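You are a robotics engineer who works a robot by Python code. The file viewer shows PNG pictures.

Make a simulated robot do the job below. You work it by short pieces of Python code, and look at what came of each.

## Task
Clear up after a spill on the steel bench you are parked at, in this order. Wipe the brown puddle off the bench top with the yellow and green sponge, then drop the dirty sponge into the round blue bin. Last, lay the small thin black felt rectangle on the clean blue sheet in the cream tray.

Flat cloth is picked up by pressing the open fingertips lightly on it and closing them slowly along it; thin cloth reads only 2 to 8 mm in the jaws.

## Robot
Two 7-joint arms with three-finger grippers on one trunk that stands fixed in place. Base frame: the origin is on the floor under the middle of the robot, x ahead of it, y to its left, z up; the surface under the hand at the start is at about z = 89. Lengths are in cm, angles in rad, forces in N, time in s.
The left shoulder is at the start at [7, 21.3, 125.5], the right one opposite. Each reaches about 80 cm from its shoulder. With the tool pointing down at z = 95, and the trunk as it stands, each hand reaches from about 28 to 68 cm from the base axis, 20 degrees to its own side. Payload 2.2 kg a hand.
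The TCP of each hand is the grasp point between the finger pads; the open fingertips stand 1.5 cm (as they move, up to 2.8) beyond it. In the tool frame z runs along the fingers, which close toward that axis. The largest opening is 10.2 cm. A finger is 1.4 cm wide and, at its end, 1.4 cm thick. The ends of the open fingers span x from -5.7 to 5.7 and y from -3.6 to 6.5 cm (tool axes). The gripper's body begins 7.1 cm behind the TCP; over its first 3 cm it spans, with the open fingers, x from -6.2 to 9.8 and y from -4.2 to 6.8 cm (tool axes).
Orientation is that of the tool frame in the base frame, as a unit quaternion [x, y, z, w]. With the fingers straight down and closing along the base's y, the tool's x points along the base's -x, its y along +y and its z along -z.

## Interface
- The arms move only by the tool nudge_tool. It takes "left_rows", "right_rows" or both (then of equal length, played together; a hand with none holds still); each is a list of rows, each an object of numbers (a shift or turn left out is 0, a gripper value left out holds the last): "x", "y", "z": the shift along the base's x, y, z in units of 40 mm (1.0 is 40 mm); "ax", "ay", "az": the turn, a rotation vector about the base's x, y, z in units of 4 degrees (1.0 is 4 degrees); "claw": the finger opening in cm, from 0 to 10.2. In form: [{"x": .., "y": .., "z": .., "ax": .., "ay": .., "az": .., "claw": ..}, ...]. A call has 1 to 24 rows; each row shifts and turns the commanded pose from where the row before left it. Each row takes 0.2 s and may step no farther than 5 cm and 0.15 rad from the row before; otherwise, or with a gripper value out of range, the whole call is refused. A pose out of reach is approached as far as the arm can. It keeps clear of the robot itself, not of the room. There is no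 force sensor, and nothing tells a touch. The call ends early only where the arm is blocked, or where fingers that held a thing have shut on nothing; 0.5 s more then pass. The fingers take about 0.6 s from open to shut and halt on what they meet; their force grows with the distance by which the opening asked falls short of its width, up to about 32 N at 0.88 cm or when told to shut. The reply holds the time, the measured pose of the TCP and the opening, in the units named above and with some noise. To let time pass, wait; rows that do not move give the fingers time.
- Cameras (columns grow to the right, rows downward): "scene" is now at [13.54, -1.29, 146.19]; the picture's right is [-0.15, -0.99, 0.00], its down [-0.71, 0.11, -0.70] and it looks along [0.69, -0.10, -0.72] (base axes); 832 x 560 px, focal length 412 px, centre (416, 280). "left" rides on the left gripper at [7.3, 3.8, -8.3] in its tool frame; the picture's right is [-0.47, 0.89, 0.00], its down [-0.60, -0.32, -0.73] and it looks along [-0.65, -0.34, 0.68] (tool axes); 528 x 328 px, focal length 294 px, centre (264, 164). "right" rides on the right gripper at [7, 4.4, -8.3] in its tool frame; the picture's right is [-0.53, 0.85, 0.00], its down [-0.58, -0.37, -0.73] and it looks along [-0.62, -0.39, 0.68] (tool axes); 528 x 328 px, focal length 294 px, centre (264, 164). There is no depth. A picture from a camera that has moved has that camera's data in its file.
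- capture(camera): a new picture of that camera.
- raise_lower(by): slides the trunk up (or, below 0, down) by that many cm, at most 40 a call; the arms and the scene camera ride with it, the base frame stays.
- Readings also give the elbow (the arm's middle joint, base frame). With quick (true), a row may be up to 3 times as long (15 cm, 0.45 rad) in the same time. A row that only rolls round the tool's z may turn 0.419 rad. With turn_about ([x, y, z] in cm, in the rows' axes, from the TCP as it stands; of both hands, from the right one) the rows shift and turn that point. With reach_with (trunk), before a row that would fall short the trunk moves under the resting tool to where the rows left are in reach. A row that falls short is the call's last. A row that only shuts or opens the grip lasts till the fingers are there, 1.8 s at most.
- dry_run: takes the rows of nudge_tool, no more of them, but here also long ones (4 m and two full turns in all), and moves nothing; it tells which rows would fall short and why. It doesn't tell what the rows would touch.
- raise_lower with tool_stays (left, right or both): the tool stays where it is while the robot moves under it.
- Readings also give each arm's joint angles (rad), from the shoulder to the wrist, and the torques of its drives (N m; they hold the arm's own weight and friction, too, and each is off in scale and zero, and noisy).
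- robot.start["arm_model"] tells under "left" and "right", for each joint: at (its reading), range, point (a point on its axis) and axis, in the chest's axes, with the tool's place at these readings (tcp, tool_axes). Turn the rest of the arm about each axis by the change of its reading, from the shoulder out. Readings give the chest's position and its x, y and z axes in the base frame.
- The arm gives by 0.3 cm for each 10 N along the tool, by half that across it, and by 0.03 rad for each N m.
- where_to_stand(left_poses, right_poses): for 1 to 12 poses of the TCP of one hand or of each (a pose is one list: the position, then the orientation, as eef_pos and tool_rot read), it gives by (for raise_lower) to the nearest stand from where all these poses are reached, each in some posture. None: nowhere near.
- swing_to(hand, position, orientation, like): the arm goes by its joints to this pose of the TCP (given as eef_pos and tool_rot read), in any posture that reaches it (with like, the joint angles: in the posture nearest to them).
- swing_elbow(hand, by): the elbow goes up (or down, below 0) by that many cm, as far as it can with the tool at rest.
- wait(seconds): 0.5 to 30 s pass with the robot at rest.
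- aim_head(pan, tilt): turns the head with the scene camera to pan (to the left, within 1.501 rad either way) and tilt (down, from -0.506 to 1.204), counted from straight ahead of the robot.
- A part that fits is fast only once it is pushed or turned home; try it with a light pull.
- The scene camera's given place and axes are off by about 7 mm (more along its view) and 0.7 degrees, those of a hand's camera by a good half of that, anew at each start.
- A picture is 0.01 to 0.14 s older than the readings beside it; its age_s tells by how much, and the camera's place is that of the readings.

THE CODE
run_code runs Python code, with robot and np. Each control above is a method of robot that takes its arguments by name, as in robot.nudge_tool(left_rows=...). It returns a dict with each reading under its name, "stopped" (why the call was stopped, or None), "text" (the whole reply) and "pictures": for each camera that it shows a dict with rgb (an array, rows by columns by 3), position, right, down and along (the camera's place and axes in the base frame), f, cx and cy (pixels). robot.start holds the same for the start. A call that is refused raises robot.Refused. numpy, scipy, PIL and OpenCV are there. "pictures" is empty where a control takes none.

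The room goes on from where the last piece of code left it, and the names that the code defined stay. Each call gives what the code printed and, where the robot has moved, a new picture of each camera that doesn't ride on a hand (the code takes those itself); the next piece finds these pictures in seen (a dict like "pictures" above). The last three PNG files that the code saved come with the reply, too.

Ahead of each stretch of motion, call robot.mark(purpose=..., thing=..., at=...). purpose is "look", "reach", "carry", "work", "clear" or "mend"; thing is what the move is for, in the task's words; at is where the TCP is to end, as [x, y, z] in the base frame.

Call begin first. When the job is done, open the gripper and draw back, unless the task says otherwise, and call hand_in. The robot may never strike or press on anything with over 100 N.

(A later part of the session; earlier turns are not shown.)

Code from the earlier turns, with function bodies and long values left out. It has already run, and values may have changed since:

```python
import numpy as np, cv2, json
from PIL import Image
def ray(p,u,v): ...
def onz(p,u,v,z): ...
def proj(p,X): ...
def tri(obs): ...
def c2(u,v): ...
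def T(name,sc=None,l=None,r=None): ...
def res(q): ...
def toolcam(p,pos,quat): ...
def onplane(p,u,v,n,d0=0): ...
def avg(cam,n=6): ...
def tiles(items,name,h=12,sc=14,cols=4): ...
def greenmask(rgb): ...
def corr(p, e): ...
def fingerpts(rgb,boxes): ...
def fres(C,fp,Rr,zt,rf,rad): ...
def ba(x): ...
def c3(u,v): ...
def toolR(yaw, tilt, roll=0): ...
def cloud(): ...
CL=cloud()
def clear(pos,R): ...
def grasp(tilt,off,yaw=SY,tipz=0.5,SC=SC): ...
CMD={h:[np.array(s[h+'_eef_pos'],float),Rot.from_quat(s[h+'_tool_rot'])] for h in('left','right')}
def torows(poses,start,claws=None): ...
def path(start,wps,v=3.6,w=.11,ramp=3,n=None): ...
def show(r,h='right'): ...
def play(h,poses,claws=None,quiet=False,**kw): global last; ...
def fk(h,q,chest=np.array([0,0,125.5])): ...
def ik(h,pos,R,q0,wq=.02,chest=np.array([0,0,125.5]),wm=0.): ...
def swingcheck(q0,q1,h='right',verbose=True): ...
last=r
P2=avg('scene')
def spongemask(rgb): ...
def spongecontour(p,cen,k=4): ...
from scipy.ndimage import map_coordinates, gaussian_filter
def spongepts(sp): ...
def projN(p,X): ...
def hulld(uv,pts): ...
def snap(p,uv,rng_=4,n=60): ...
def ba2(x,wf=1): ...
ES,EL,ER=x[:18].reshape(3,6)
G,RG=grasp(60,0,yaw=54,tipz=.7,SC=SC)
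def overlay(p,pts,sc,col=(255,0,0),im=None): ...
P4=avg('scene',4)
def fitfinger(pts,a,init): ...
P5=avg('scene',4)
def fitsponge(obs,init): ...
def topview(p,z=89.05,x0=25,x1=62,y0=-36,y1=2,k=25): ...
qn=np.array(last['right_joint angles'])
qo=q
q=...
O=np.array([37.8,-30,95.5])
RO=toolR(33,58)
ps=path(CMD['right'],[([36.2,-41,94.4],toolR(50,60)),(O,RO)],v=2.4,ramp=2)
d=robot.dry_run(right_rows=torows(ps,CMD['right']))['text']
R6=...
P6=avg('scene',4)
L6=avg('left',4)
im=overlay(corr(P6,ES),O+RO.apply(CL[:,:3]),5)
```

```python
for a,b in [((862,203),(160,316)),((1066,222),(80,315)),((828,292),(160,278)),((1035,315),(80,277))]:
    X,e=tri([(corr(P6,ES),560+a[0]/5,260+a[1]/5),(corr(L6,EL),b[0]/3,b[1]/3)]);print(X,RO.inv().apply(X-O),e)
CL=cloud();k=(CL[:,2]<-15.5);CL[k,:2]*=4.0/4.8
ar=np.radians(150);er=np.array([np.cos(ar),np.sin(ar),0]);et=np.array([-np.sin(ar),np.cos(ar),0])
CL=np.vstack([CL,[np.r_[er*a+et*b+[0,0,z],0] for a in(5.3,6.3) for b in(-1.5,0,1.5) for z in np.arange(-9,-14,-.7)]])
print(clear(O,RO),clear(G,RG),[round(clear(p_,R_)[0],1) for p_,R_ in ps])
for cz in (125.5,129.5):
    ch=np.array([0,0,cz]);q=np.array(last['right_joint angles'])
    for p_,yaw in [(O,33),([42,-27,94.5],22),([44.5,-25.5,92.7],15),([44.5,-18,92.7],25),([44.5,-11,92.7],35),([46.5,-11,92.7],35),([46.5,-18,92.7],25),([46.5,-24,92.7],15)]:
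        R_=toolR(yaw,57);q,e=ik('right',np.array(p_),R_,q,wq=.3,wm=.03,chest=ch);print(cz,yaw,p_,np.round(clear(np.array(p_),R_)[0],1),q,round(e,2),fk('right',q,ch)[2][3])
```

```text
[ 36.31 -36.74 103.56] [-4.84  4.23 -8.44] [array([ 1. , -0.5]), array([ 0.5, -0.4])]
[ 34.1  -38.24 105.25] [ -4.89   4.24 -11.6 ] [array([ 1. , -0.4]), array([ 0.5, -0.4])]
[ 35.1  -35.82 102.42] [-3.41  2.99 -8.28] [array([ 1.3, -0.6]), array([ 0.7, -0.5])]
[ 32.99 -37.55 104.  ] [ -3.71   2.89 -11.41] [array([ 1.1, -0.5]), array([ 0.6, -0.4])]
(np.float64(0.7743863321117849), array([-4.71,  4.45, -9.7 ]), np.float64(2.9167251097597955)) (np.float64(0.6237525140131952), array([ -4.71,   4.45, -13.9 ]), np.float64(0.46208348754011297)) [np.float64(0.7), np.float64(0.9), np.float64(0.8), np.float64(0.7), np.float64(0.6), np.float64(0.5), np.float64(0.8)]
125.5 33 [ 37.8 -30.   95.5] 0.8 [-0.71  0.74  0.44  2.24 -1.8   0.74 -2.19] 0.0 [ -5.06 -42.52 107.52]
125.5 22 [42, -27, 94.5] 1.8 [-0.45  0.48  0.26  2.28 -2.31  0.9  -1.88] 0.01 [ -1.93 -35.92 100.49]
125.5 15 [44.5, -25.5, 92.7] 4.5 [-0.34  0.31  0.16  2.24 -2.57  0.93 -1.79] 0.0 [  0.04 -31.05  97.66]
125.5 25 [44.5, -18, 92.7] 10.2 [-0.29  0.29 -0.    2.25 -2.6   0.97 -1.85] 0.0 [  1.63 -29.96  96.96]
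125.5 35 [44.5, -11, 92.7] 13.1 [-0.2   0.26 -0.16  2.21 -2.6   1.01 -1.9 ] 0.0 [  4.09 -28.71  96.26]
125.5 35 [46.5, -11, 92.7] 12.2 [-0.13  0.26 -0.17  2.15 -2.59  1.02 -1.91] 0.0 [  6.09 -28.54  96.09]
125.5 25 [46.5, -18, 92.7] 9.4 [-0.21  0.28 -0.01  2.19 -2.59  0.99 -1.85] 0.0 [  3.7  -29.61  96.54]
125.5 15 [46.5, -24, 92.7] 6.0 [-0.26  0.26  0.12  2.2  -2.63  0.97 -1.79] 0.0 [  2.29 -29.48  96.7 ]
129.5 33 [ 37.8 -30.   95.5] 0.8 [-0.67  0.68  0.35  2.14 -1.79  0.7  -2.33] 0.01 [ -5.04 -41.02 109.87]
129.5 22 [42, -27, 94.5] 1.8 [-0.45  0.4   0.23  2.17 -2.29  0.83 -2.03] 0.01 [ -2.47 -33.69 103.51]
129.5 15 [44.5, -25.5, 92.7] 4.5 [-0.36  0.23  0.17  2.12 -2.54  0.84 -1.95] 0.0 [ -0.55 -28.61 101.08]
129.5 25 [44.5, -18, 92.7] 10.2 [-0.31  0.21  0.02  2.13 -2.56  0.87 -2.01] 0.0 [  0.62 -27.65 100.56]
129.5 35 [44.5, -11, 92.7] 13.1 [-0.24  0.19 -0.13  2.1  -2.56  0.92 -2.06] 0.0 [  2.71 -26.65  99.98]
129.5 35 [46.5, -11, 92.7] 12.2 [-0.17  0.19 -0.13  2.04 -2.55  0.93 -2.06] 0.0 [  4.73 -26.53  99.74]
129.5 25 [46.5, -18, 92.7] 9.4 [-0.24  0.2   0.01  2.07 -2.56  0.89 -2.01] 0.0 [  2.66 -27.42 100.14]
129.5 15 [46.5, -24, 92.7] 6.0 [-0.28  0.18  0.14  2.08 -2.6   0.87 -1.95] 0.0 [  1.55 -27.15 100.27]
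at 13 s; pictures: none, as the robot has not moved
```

```python
CL=cloud();k=(CL[:,2]<-15.5);CL[k,:2]*=4.2/4.8
ar=np.radians(146);er=np.array([np.cos(ar),np.sin(ar),0]);et=np.array([-np.sin(ar),np.cos(ar),0])
CL=np.vstack([CL,[np.r_[er*a+et*b+[0,0,z],0] for a in(5.3,6.4) for b in(-1.1,0,1.1) for z in np.arange(-8.2,-12,-.6)]])
print(clear(O,RO))
ch=np.array([0,0,113.5]);q=np.array(last['right_joint angles'])
wl=[([39,-26.5,95],31),([43.5,-25,94],28),([44.6,-24.5,92.7],27),([44.6,-18,92.7],33),([44.6,-11,92.7],40),([46.5,-11,92.7],40),([46.5,-18,92.7],32),([46.5,-23.5,92.7],25),([43.3,-23.5,92.7],28),([43.3,-18,92.7],34),([43.3,-12,92.7],40)]
for p_,yaw in wl:
    R_=toolR(yaw,57);q,e=ik('right',np.array(p_),R_,q,wq=.3,wm=.03,chest=ch);print(yaw,p_,np.round(clear(np.array(p_),R_)[0],1),q,round(e,2),fk('right',q,ch)[2][3])
print(robot.dry_run(right_rows=torows([(np.array(p_),toolR(y,57)) for p_,y in wl],CMD['right']))['text'])
hp=np.array([(560,188),(595,134),(635,118),(690,99),(722,90),(750,104),(820,202),(890,302),(912,418),(690,810),(670,840),(636,850),(595,840),(520,805),(440,768),(227,590),(243,548)])/3
sp_=np.array([(68,455),(85,420),(110,380),(150,335),(195,292),(90,488),(150,520),(300,630),(360,690),(410,716),(445,700),(370,355)])/5+[560,260]
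for o in ([(corr(R6,ER),hp)],[(corr(P6,ES),sp_)],[(corr(R6,ER),hp),(corr(P6,ES),sp_)]): print(fitsponge(o,np.array([38,-30,93.2,33,0,0]))[::2])
```

```text
(np.float64(0.7546968105910813), array([ -4.69,   4.49, -10.  ]), np.float64(2.9167251097597955))
31 [39, -26.5, 95] 2.3 [-0.61  0.92  0.59  2.51 -1.93  0.92 -1.63] 0.37 [ -0.73 -46.3   98.19]
28 [43.5, -25, 94] 3.4 [-0.29  0.93  0.27  2.45 -2.16  0.98 -1.46] 0.01 [  4.59 -45.88  95.91]
27 [44.6, -24.5, 92.7] 4.0 [-0.23  0.89  0.17  2.41 -2.24  0.98 -1.44] 0.0 [  5.48 -45.14  94.82]
33 [44.6, -18, 92.7] 7.6 [-0.03  0.8  -0.07  2.45 -2.33  1.09 -1.42] 0.0 [  9.3  -42.78  92.23]
40 [44.6, -11, 92.7] 11.0 [ 0.16  0.65 -0.3   2.43 -2.42  1.2  -1.44] 0.0 [ 13.56 -38.99  89.77]
40 [46.5, -11, 92.7] 10.3 [ 0.22  0.64 -0.32  2.36 -2.4   1.19 -1.46] 0.0 [ 14.96 -38.51  89.85]
32 [46.5, -18, 92.7] 7.0 [ 0.05  0.74 -0.1   2.39 -2.35  1.14 -1.45] 0.0 [ 10.92 -41.35  91.1 ]
25 [46.5, -23.5, 92.7] 4.3 [-0.09  0.77  0.09  2.39 -2.32  1.11 -1.45] 0.0 [  7.98 -42.48  91.83]
28 [43.3, -23.5, 92.7] 5.3 [-0.24  0.78  0.21  2.46 -2.24  1.07 -1.51] 0.0 [  4.71 -43.04  92.5 ]
34 [43.3, -18, 92.7] 8.0 [-0.09  0.73  0.    2.48 -2.31  1.14 -1.5 ] 0.0 [  7.92 -41.51  90.92]
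40 [43.3, -12, 92.7] 10.9 [ 0.07  0.63 -0.21  2.48 -2.39  1.23 -1.5 ] 0.0 [ 11.62 -38.54  89.  ]
right hand would fall short: row 1 (row 1: joint 4 at its end (1 is at the shoulder); short by 0.7 cm and 0.017 rad; another posture of the arm reaches the last pose; with reach_with the robot looks for a place from which the rows are in reach)
(array([ 37.78, -30.02,  93.29,  33.1 ,  -3.46,  -1.21]), np.float64(0.9526834516736091))
(array([ 37.77, -29.92,  93.14,  36.25,  -4.24,   7.73]), np.float64(0.6003882250696823))
(array([ 37.78, -30.02,  93.29,  33.19,  -3.22,  -0.83]), np.float64(1.1021088853620804))
at 13 s; pictures: scene
```

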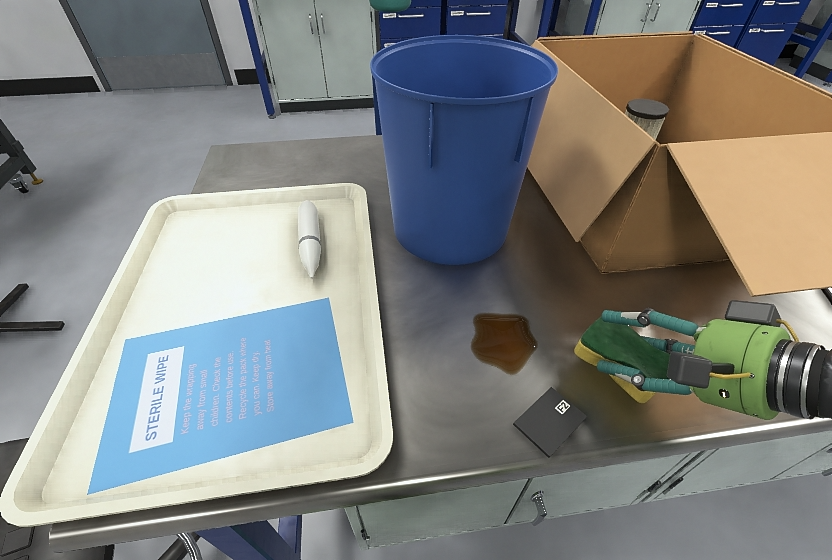

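```python
ZW=92.55;TW=55.5
ps=path(CMD['right'],[([40.6,-27.4,94.6],toolR(31,57)),([44.2,-26.3,93.5],toolR(25.5,TW)),([44.5,-26.2,ZW],toolR(25,TW))],v=1.5,ramp=2)
print([round(float(clear(p_,R_)[0]),1) for p_,R_ in ps]);d=robot.dry_run(right_rows=torows(ps,CMD['right']))['text'];print(d)
if d.startswith('every'):
    robot.mark(purpose='carry',thing='sponge to the brown puddle',at=[44.5,-26.2,ZW])
    r=play('right',ps)
    R7=avg('right',4);P7=avg('scene',4)
    Image.fromarray(R7['rgb']).resize((1584,984),Image.LANCZOS).save('r.png')
    Image.fromarray(P7['rgb']).crop((440,250,800,470)).resize((1440,880),Image.LANCZOS).save('b.png')
```

```text
[0.6, 0.9, 1.6, 2.3, 2.2, 2.9, 3.1]
every row is in reach
t 15.2 stopped None pos [44.54, -26.26, 92.6] cmd [ 44.5  -26.2   92.55] rot err [-0.09 -0.14  0.13] open 5.13
 q [-0.325, 1.082, 0.192, 2.405, -2.25, 0.853, -1.29] tau [4.51, 8.34, 4.52, 2.33, -0.14, -0.7, 0.1] elbow [5.23, -48.05, 99.7] chest [-0.09, -0.03, 113.44]
at 15 s; pictures: scene, r.png, b.png
```

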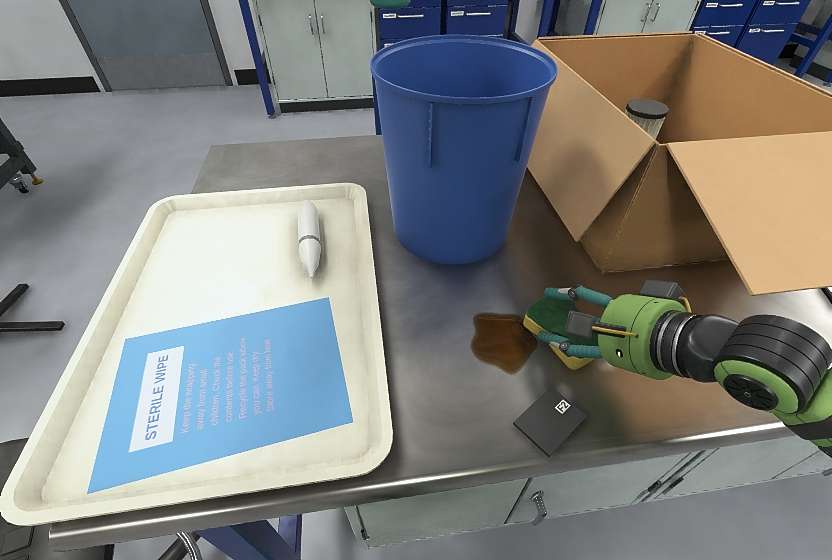

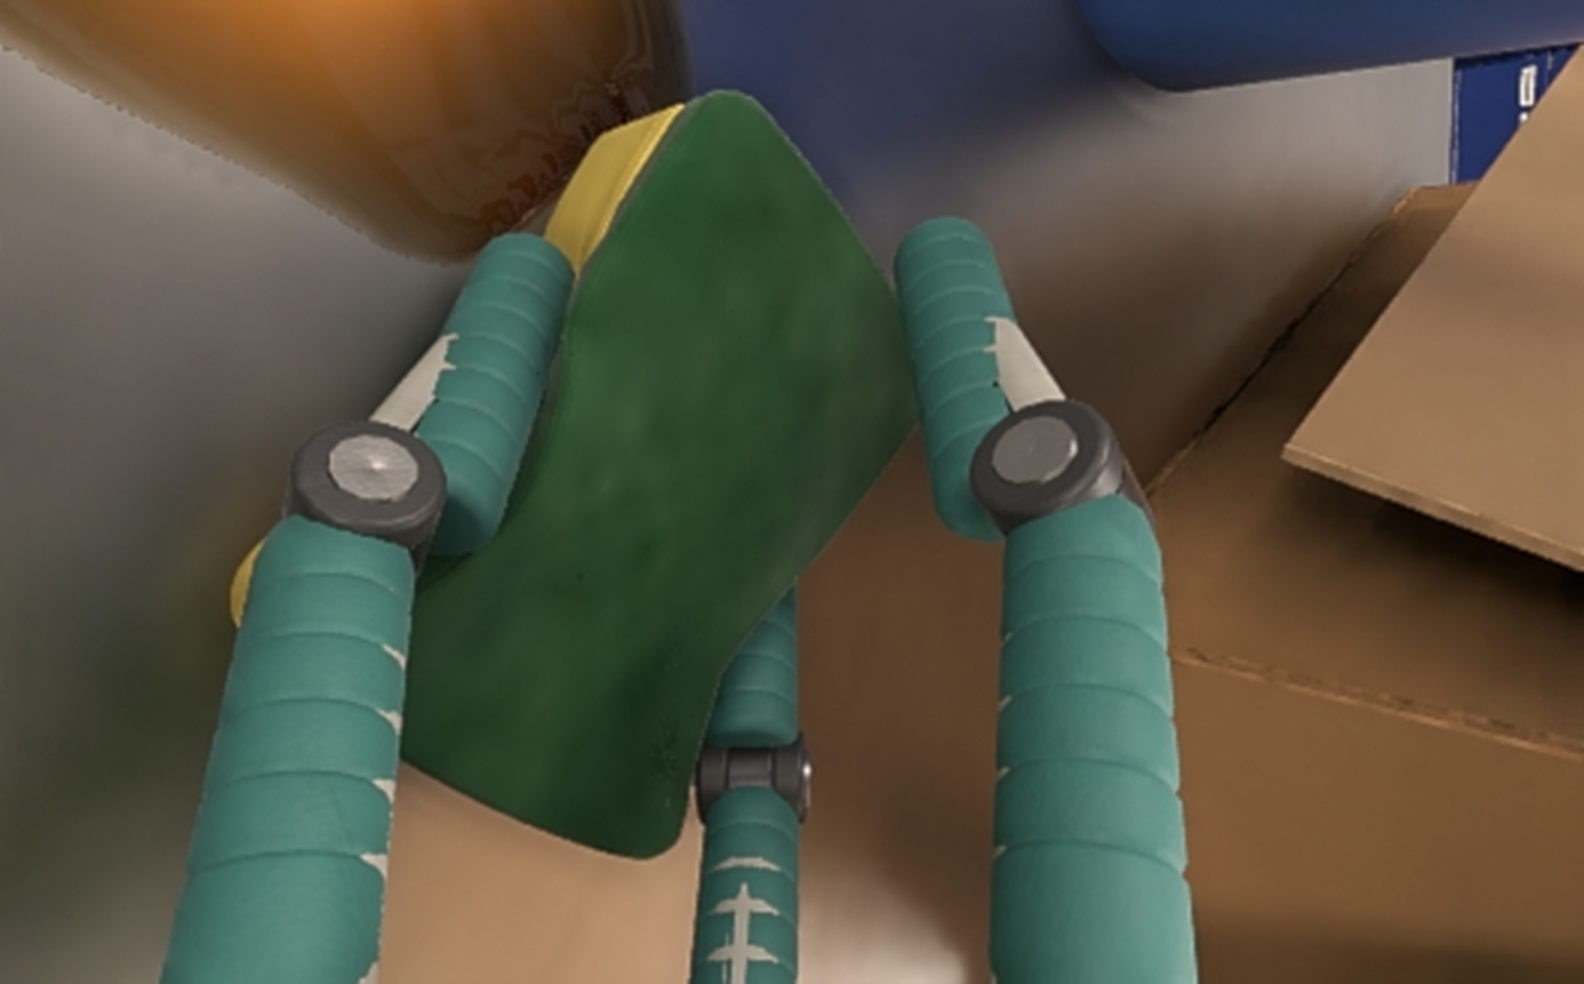

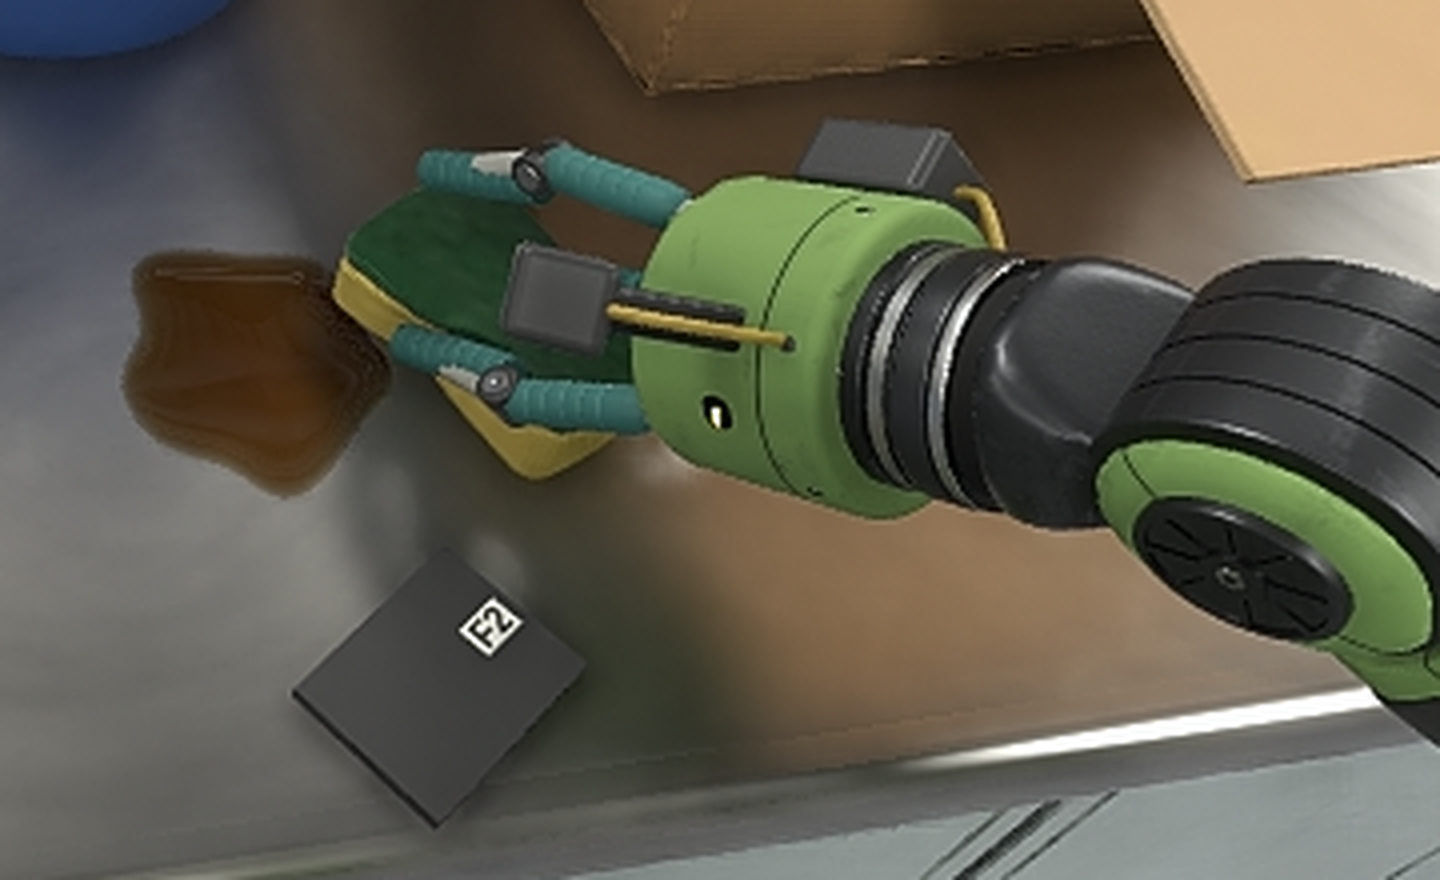

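```python
ps=path(CMD['right'],[([44.5,-18,ZW],toolR(32,TW)),([44.5,-10.5,ZW],toolR(38,TW))],v=1.0,ramp=2)
d=robot.dry_run(right_rows=torows(ps,CMD['right']))['text'];print(len(ps),d)
def look(n=4):
    global Rn,Pn,Ln
    Rn=avg('right',n);Pn=avg('scene',n);Ln=avg('left',n)
    Image.fromarray(Rn['rgb']).resize((1584,984),Image.LANCZOS).save('r.png')
    Image.fromarray(np.hstack([topview(corr(Pn,ES),k=20),topview(corr(Ln,EL),k=20)])).save('a.png')
if d.startswith('every'):
    robot.mark(purpose='work',thing='wipe the brown puddle with the sponge',at=[44.5,-10.5,ZW])
    r=play('right',ps);look()
```

```text
17 every row is in reach
t 19.0 stopped None pos [44.27, -10.52, 92.55] cmd [ 44.5  -10.5   92.55] rot err [-0.31  0.   -0.22] open 5.13
 q [0.26, 0.756, -0.456, 2.452, -2.496, 1.182, -1.246] tau [7.12, 3.15, 3.38, 3.18, -0.07, -0.84, 0.08] elbow [15.47, -41.35, 91.92] chest [-0.05, -0.06, 113.43]
at 19 s; pictures: scene, r.png, a.png
```

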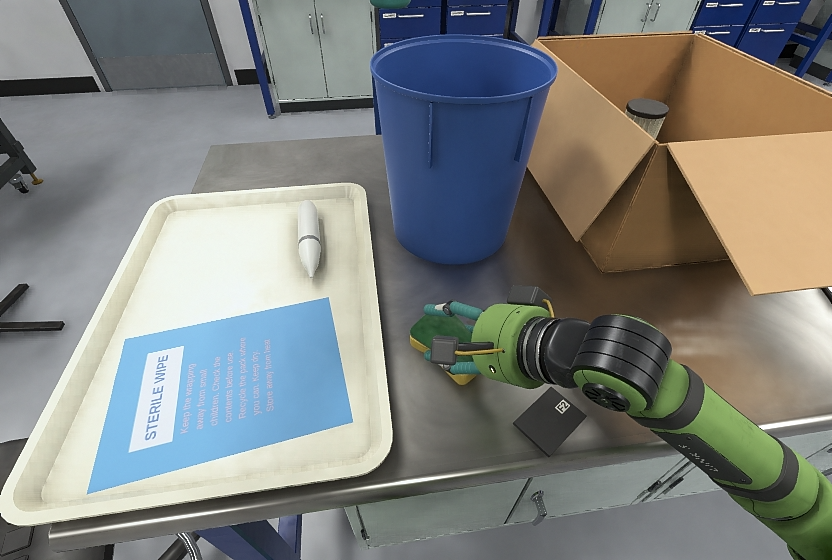

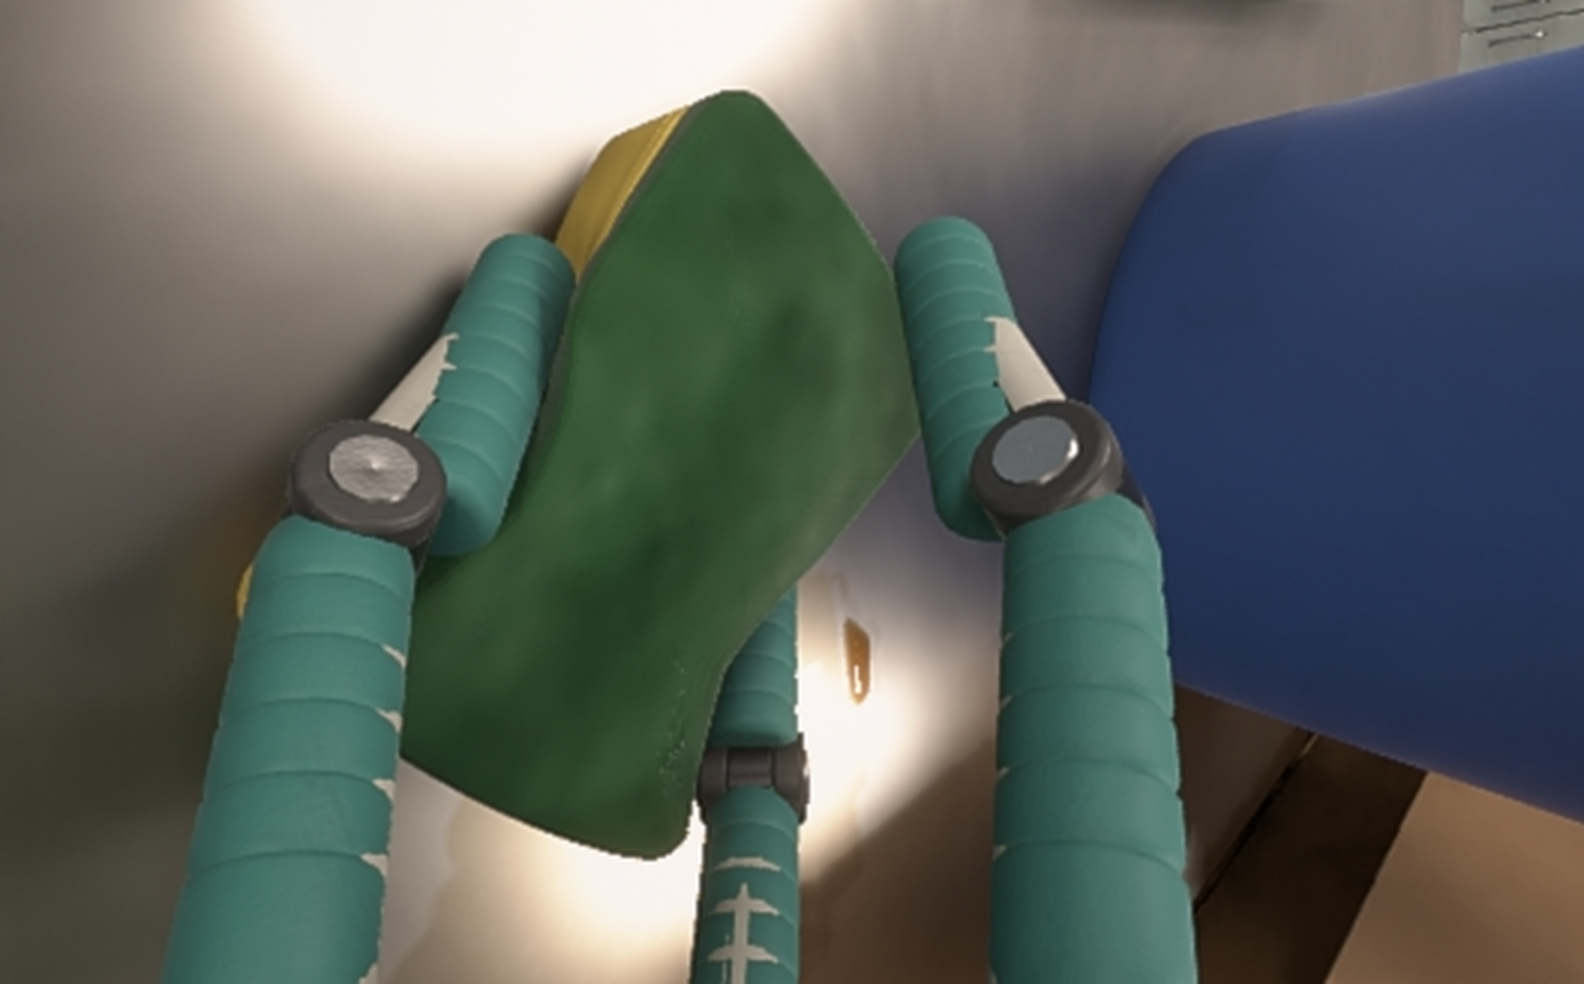

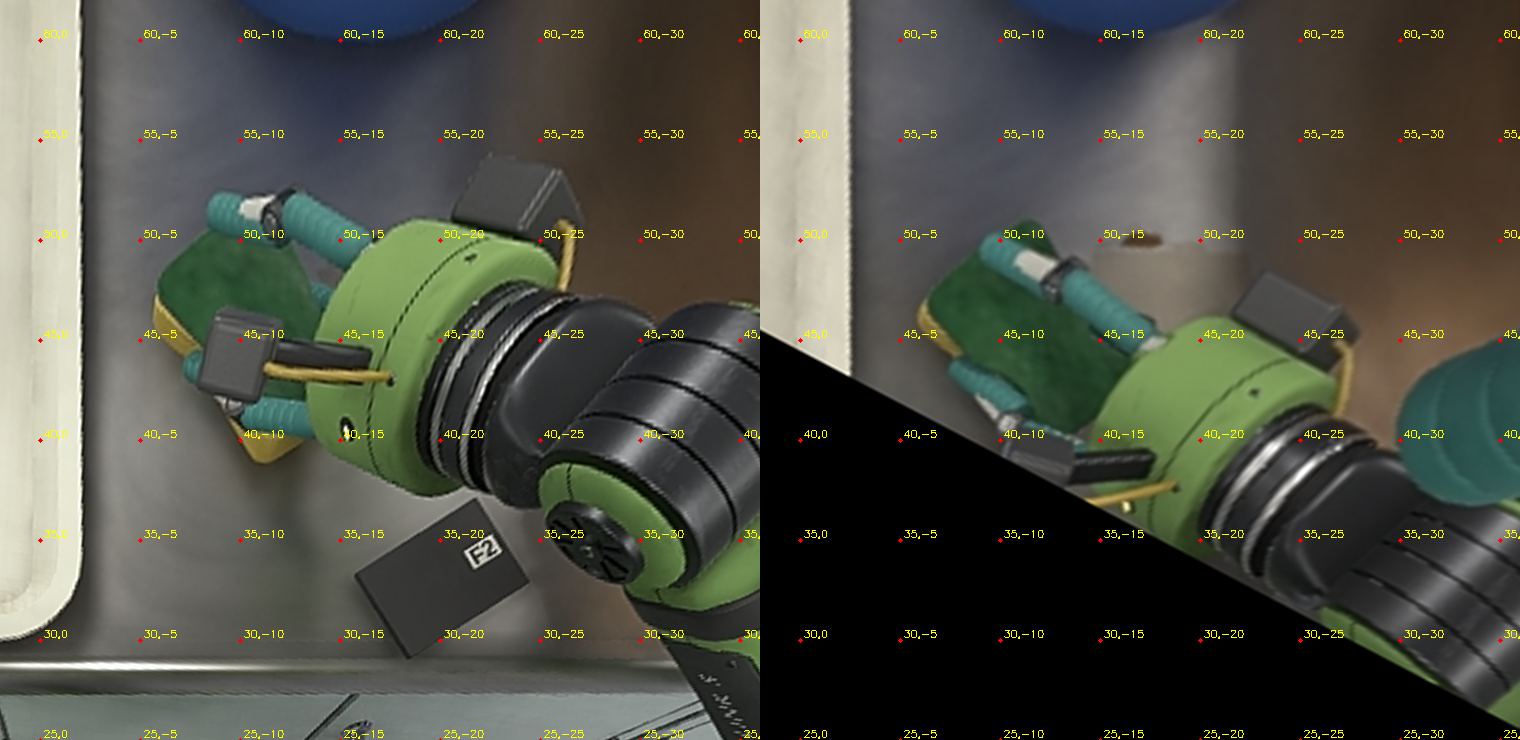

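```python
ps=path(CMD['right'],[([46.6,-10.6,ZW],toolR(36,TW)),([47.4,-13,ZW],toolR(33,TW)),([47.3,-19,ZW],toolR(26,TW)),([47,-26,ZW],toolR(19,TW))],v=1.0,ramp=2)
print([round(float(clear(p_,R_)[0]),1) for p_,R_ in ps])
d=robot.dry_run(right_rows=torows(ps,CMD['right']))['text'];print(len(ps),d)
if d.startswith('every'):
    robot.mark(purpose='work',thing='wipe the brown puddle with the sponge',at=[47,-26,ZW])
    r=play('right',ps);look()
```

```text
[12.3, 12.1, 12.1, 11.6, 10.8, 10.3, 9.9, 9.4, 8.9, 8.4, 7.9, 7.3, 6.7, 6.2, 5.6, 5.0, 4.4, 3.8, 3.5]
19 every row is in reach
t 23.2 stopped None pos [46.92, -25.9, 92.69] cmd [ 47.   -26.    92.55] rot err [0.27 0.17 0.01] open 5.13
 q [-0.113, 1.031, 0.01, 2.379, -2.402, 0.967, -1.136] tau [5.06, 8.35, 5.4, 2.4, -0.48, -0.8, 0.01] elbow [8.07, -47.36, 97.75] chest [-0.04, -0.01, 113.43]
at 23 s; pictures: scene, r.png, a.png
```

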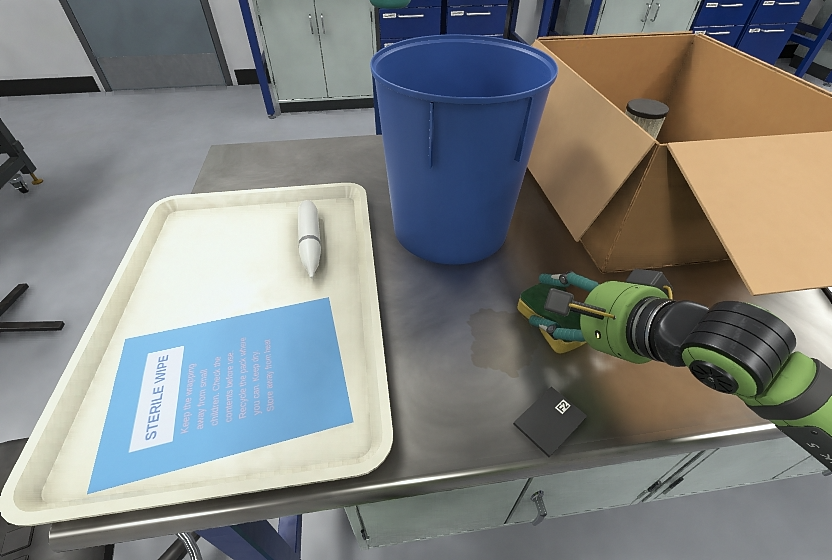

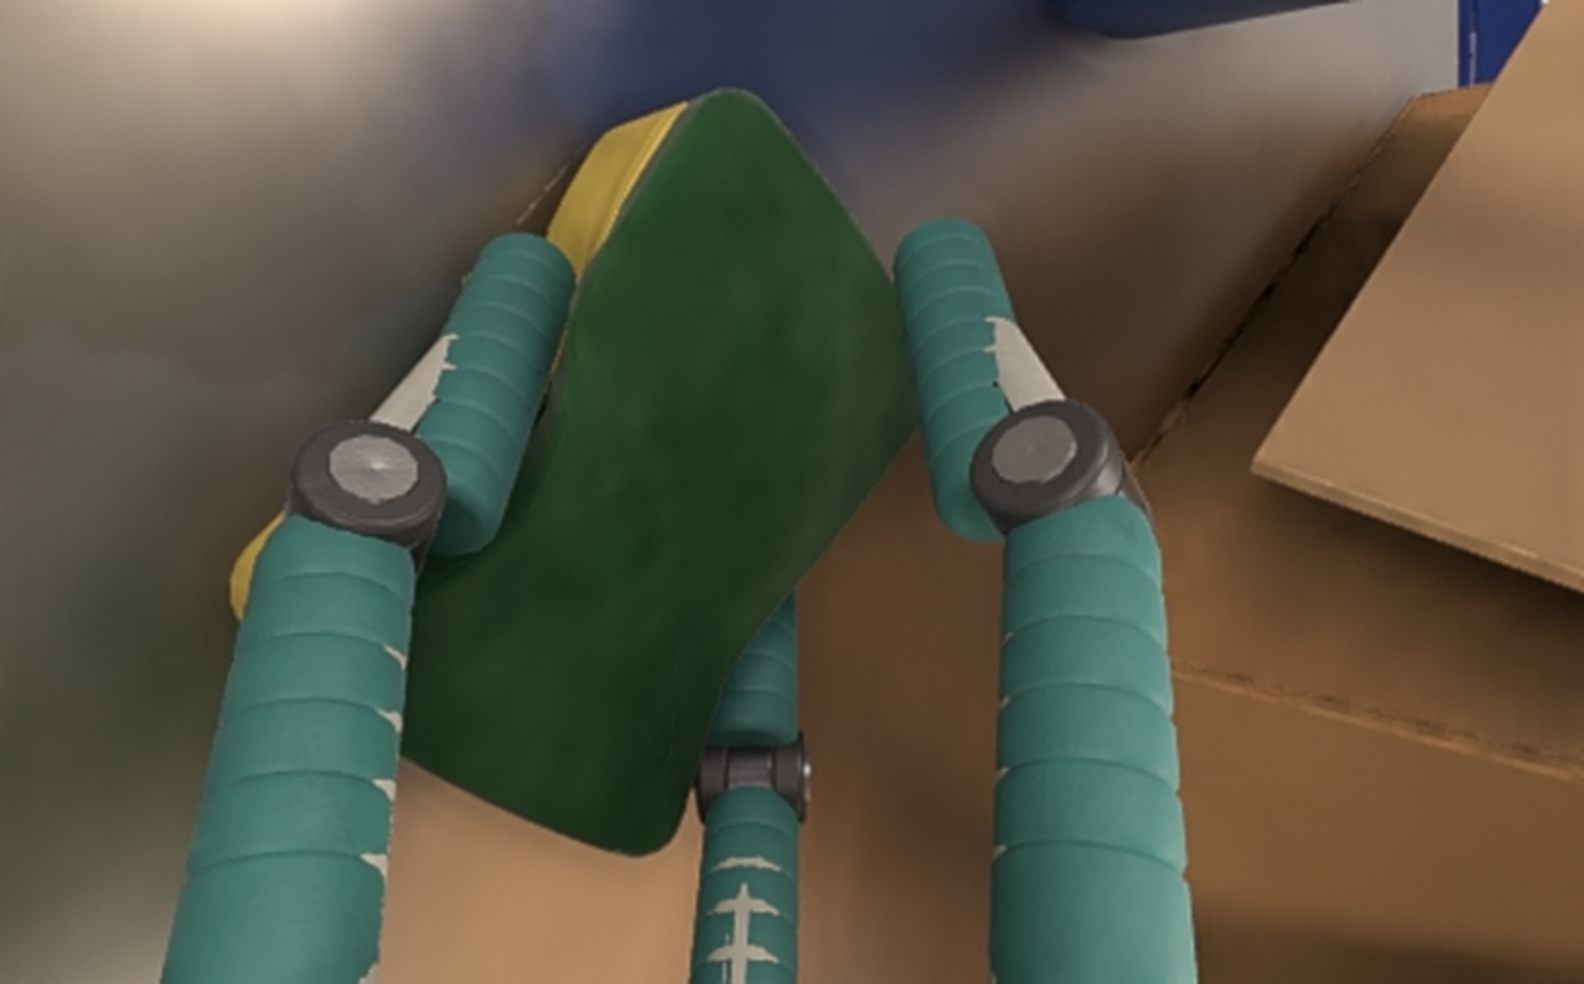

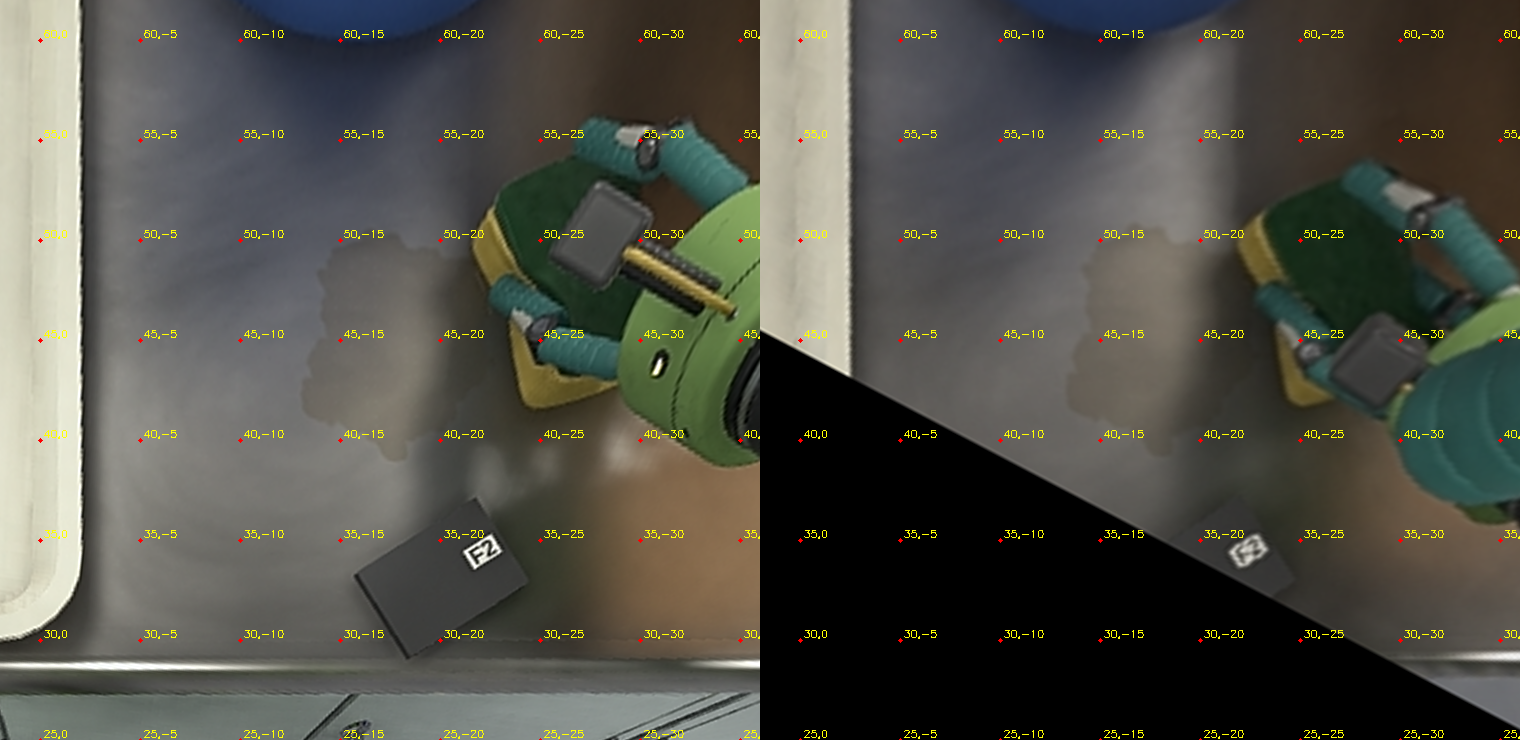

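```python
def topraw(p,z=89.05,x0=34,x1=56,y0=-30,y1=-6,k=30):
    xs=np.arange(x1,x0,-1/k);ys=np.arange(y1,y0,-1/k);X,Y=np.meshgrid(xs,ys,indexing='ij')
    uv=projN(p,np.c_[X.ravel(),Y.ravel(),np.full(X.size,z)]).reshape(*X.shape,2).astype(np.float32)-.5
    return cv2.remap(p['rgb'],uv[...,0],uv[...,1],cv2.INTER_CUBIC)
def col(p,x,y,z=89.05,r=.35):
    g=np.linspace(-r,r,5);X=np.array([(x+a,y+b,z) for a in g for b in g]);uv=projN(p,X)-.5
    return np.array([map_coordinates(p['rgb'][...,c].astype(float),[uv[:,1],uv[:,0]],order=1).mean() for c in range(3)])
def tint(P):
    for a,b in [((40,-17.7),(38.2,-17.7)),((41.7,-14),(41.7,-12.4)),((44,-14.6),(44,-12.6)),((47,-15),(47,-13.2)),((49.3,-16.5),(51.2,-16.5))]:
        print(a,col(P,*a)/col(P,*b))
P8=avg('scene',10);L8=avg('left',10);R8=avg('right',10)
tint(corr(P8,ES));tint(corr(L8,EL))
def enh(t): return np.clip((t.astype(float)-50)*2.4,0,255).astype(np.uint8)
Image.fromarray(np.hstack([enh(topraw(corr(P8,ES))),enh(topraw(corr(R8,ER)))])).save('a.png')
Image.fromarray(np.clip(R8['rgb'].astype(float)*2,0,255).astype(np.uint8)).crop((100,0,260,140)).resize((1280,1120),Image.BICUBIC).save('r.png')
```

```text
(40, -17.7) [0.94 0.91 0.86]
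(41.7, -14) [0.97 0.93 0.87]
(44, -14.6) [0.95 0.92 0.86]
(47, -15) [0.96 0.92 0.86]
(49.3, -16.5) [1.05 1.01 0.92]
(40, -17.7) [0.98 0.95 0.9 ]
(41.7, -14) [0.96 0.93 0.88]
(44, -14.6) [0.96 0.93 0.87]
(47, -15) [0.98 0.95 0.88]
(49.3, -16.5) [1.01 0.97 0.9 ]
at 23 s; pictures: a.png, r.png
```

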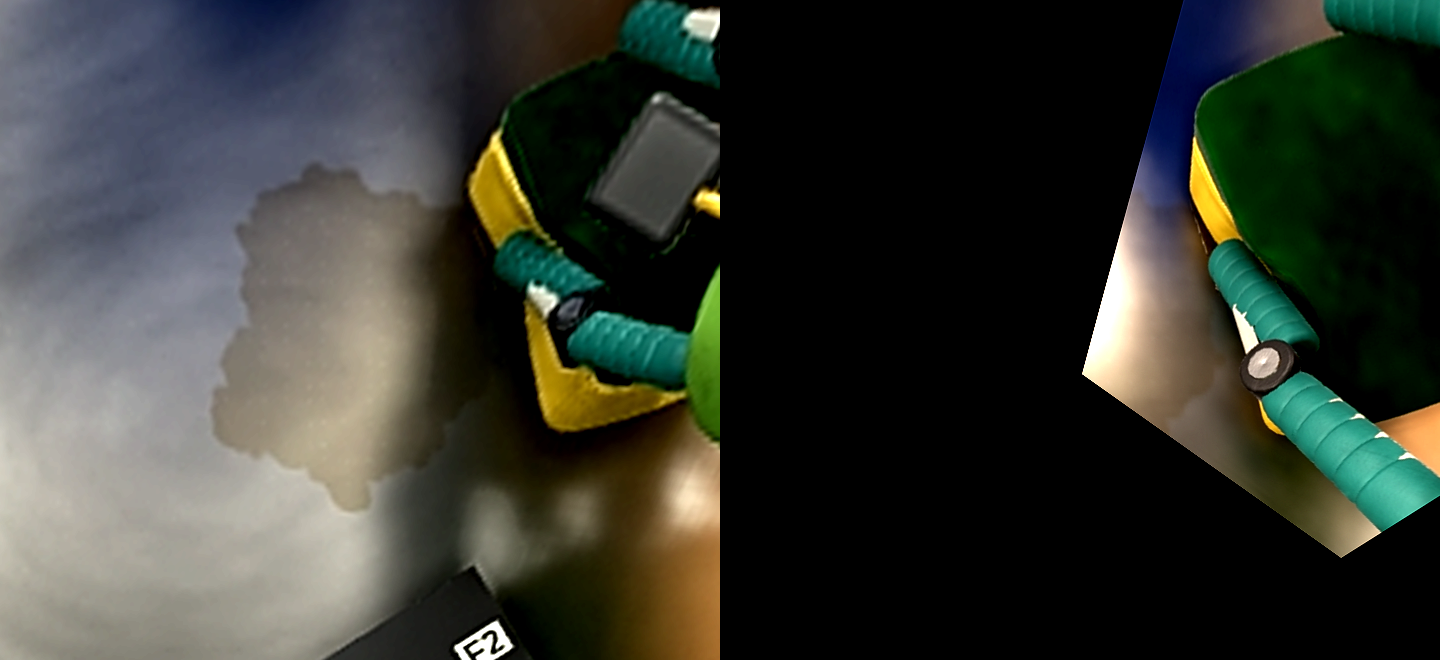

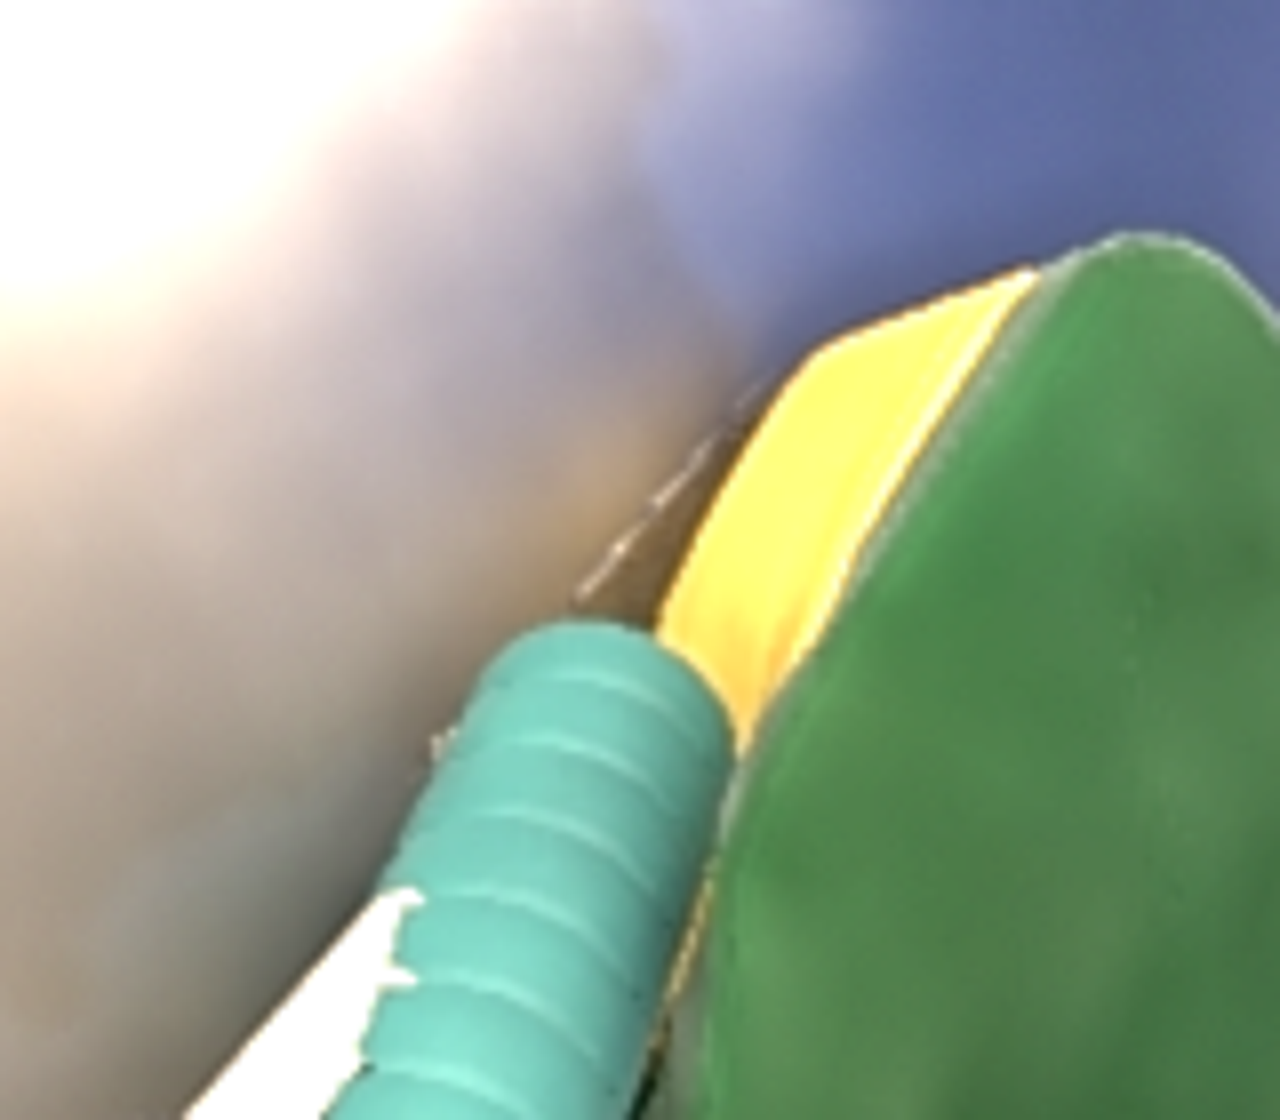

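```python
Z2=92.38
ps=path(CMD['right'],[([44.6,-25.3,Z2],toolR(24,TW)),([43.7,-23,Z2],toolR(29,TW)),([43.3,-17.5,Z2],toolR(35,TW)),([43.6,-10,Z2],toolR(41,TW))],v=.9,ramp=2)
print([round(float(clear(p_,R_)[0]),1) for p_,R_ in ps])
d=robot.dry_run(right_rows=torows(ps,CMD['right']))['text'];print(len(ps),d)
if d.startswith('every'):
    robot.mark(purpose='work',thing='wipe the brown puddle with the sponge',at=[43.6,-10,Z2])
    r=play('right',ps);look(8);tint(corr(Ln,EL))
```

```text
[3.5, 3.8, 4.0, 4.2, 4.7, 5.1, 5.6, 6.1, 6.6, 7.1, 7.6, 8.0, 8.5, 9.1, 9.6, 10.0, 10.5, 11.0, 11.4, 11.9, 12.1]
21 every row is in reach
t 27.8 stopped None pos [43.55, -10.26, 92.43] cmd [ 43.6  -10.    92.38] rot err [-0.32  0.04 -0.07] open 5.13
 q [0.253, 0.792, -0.454, 2.461, -2.436, 1.143, -1.281] tau [6.79, 3.67, 3.37, 2.95, 0.13, -0.89, 0.04] elbow [14.7, -41.86, 92.77] chest [-0.04, -0.05, 113.43]
(40, -17.7) [2.24 2.37 2.  ]
(41.7, -14) [0.87 0.91 0.87]
(44, -14.6) [1.11 1.02 1.17]
(47, -15) [1.49 1.04 1.02]
(49.3, -16.5) [1.03 0.99 0.94]
at 28 s; pictures: scene, r.png, a.png
```

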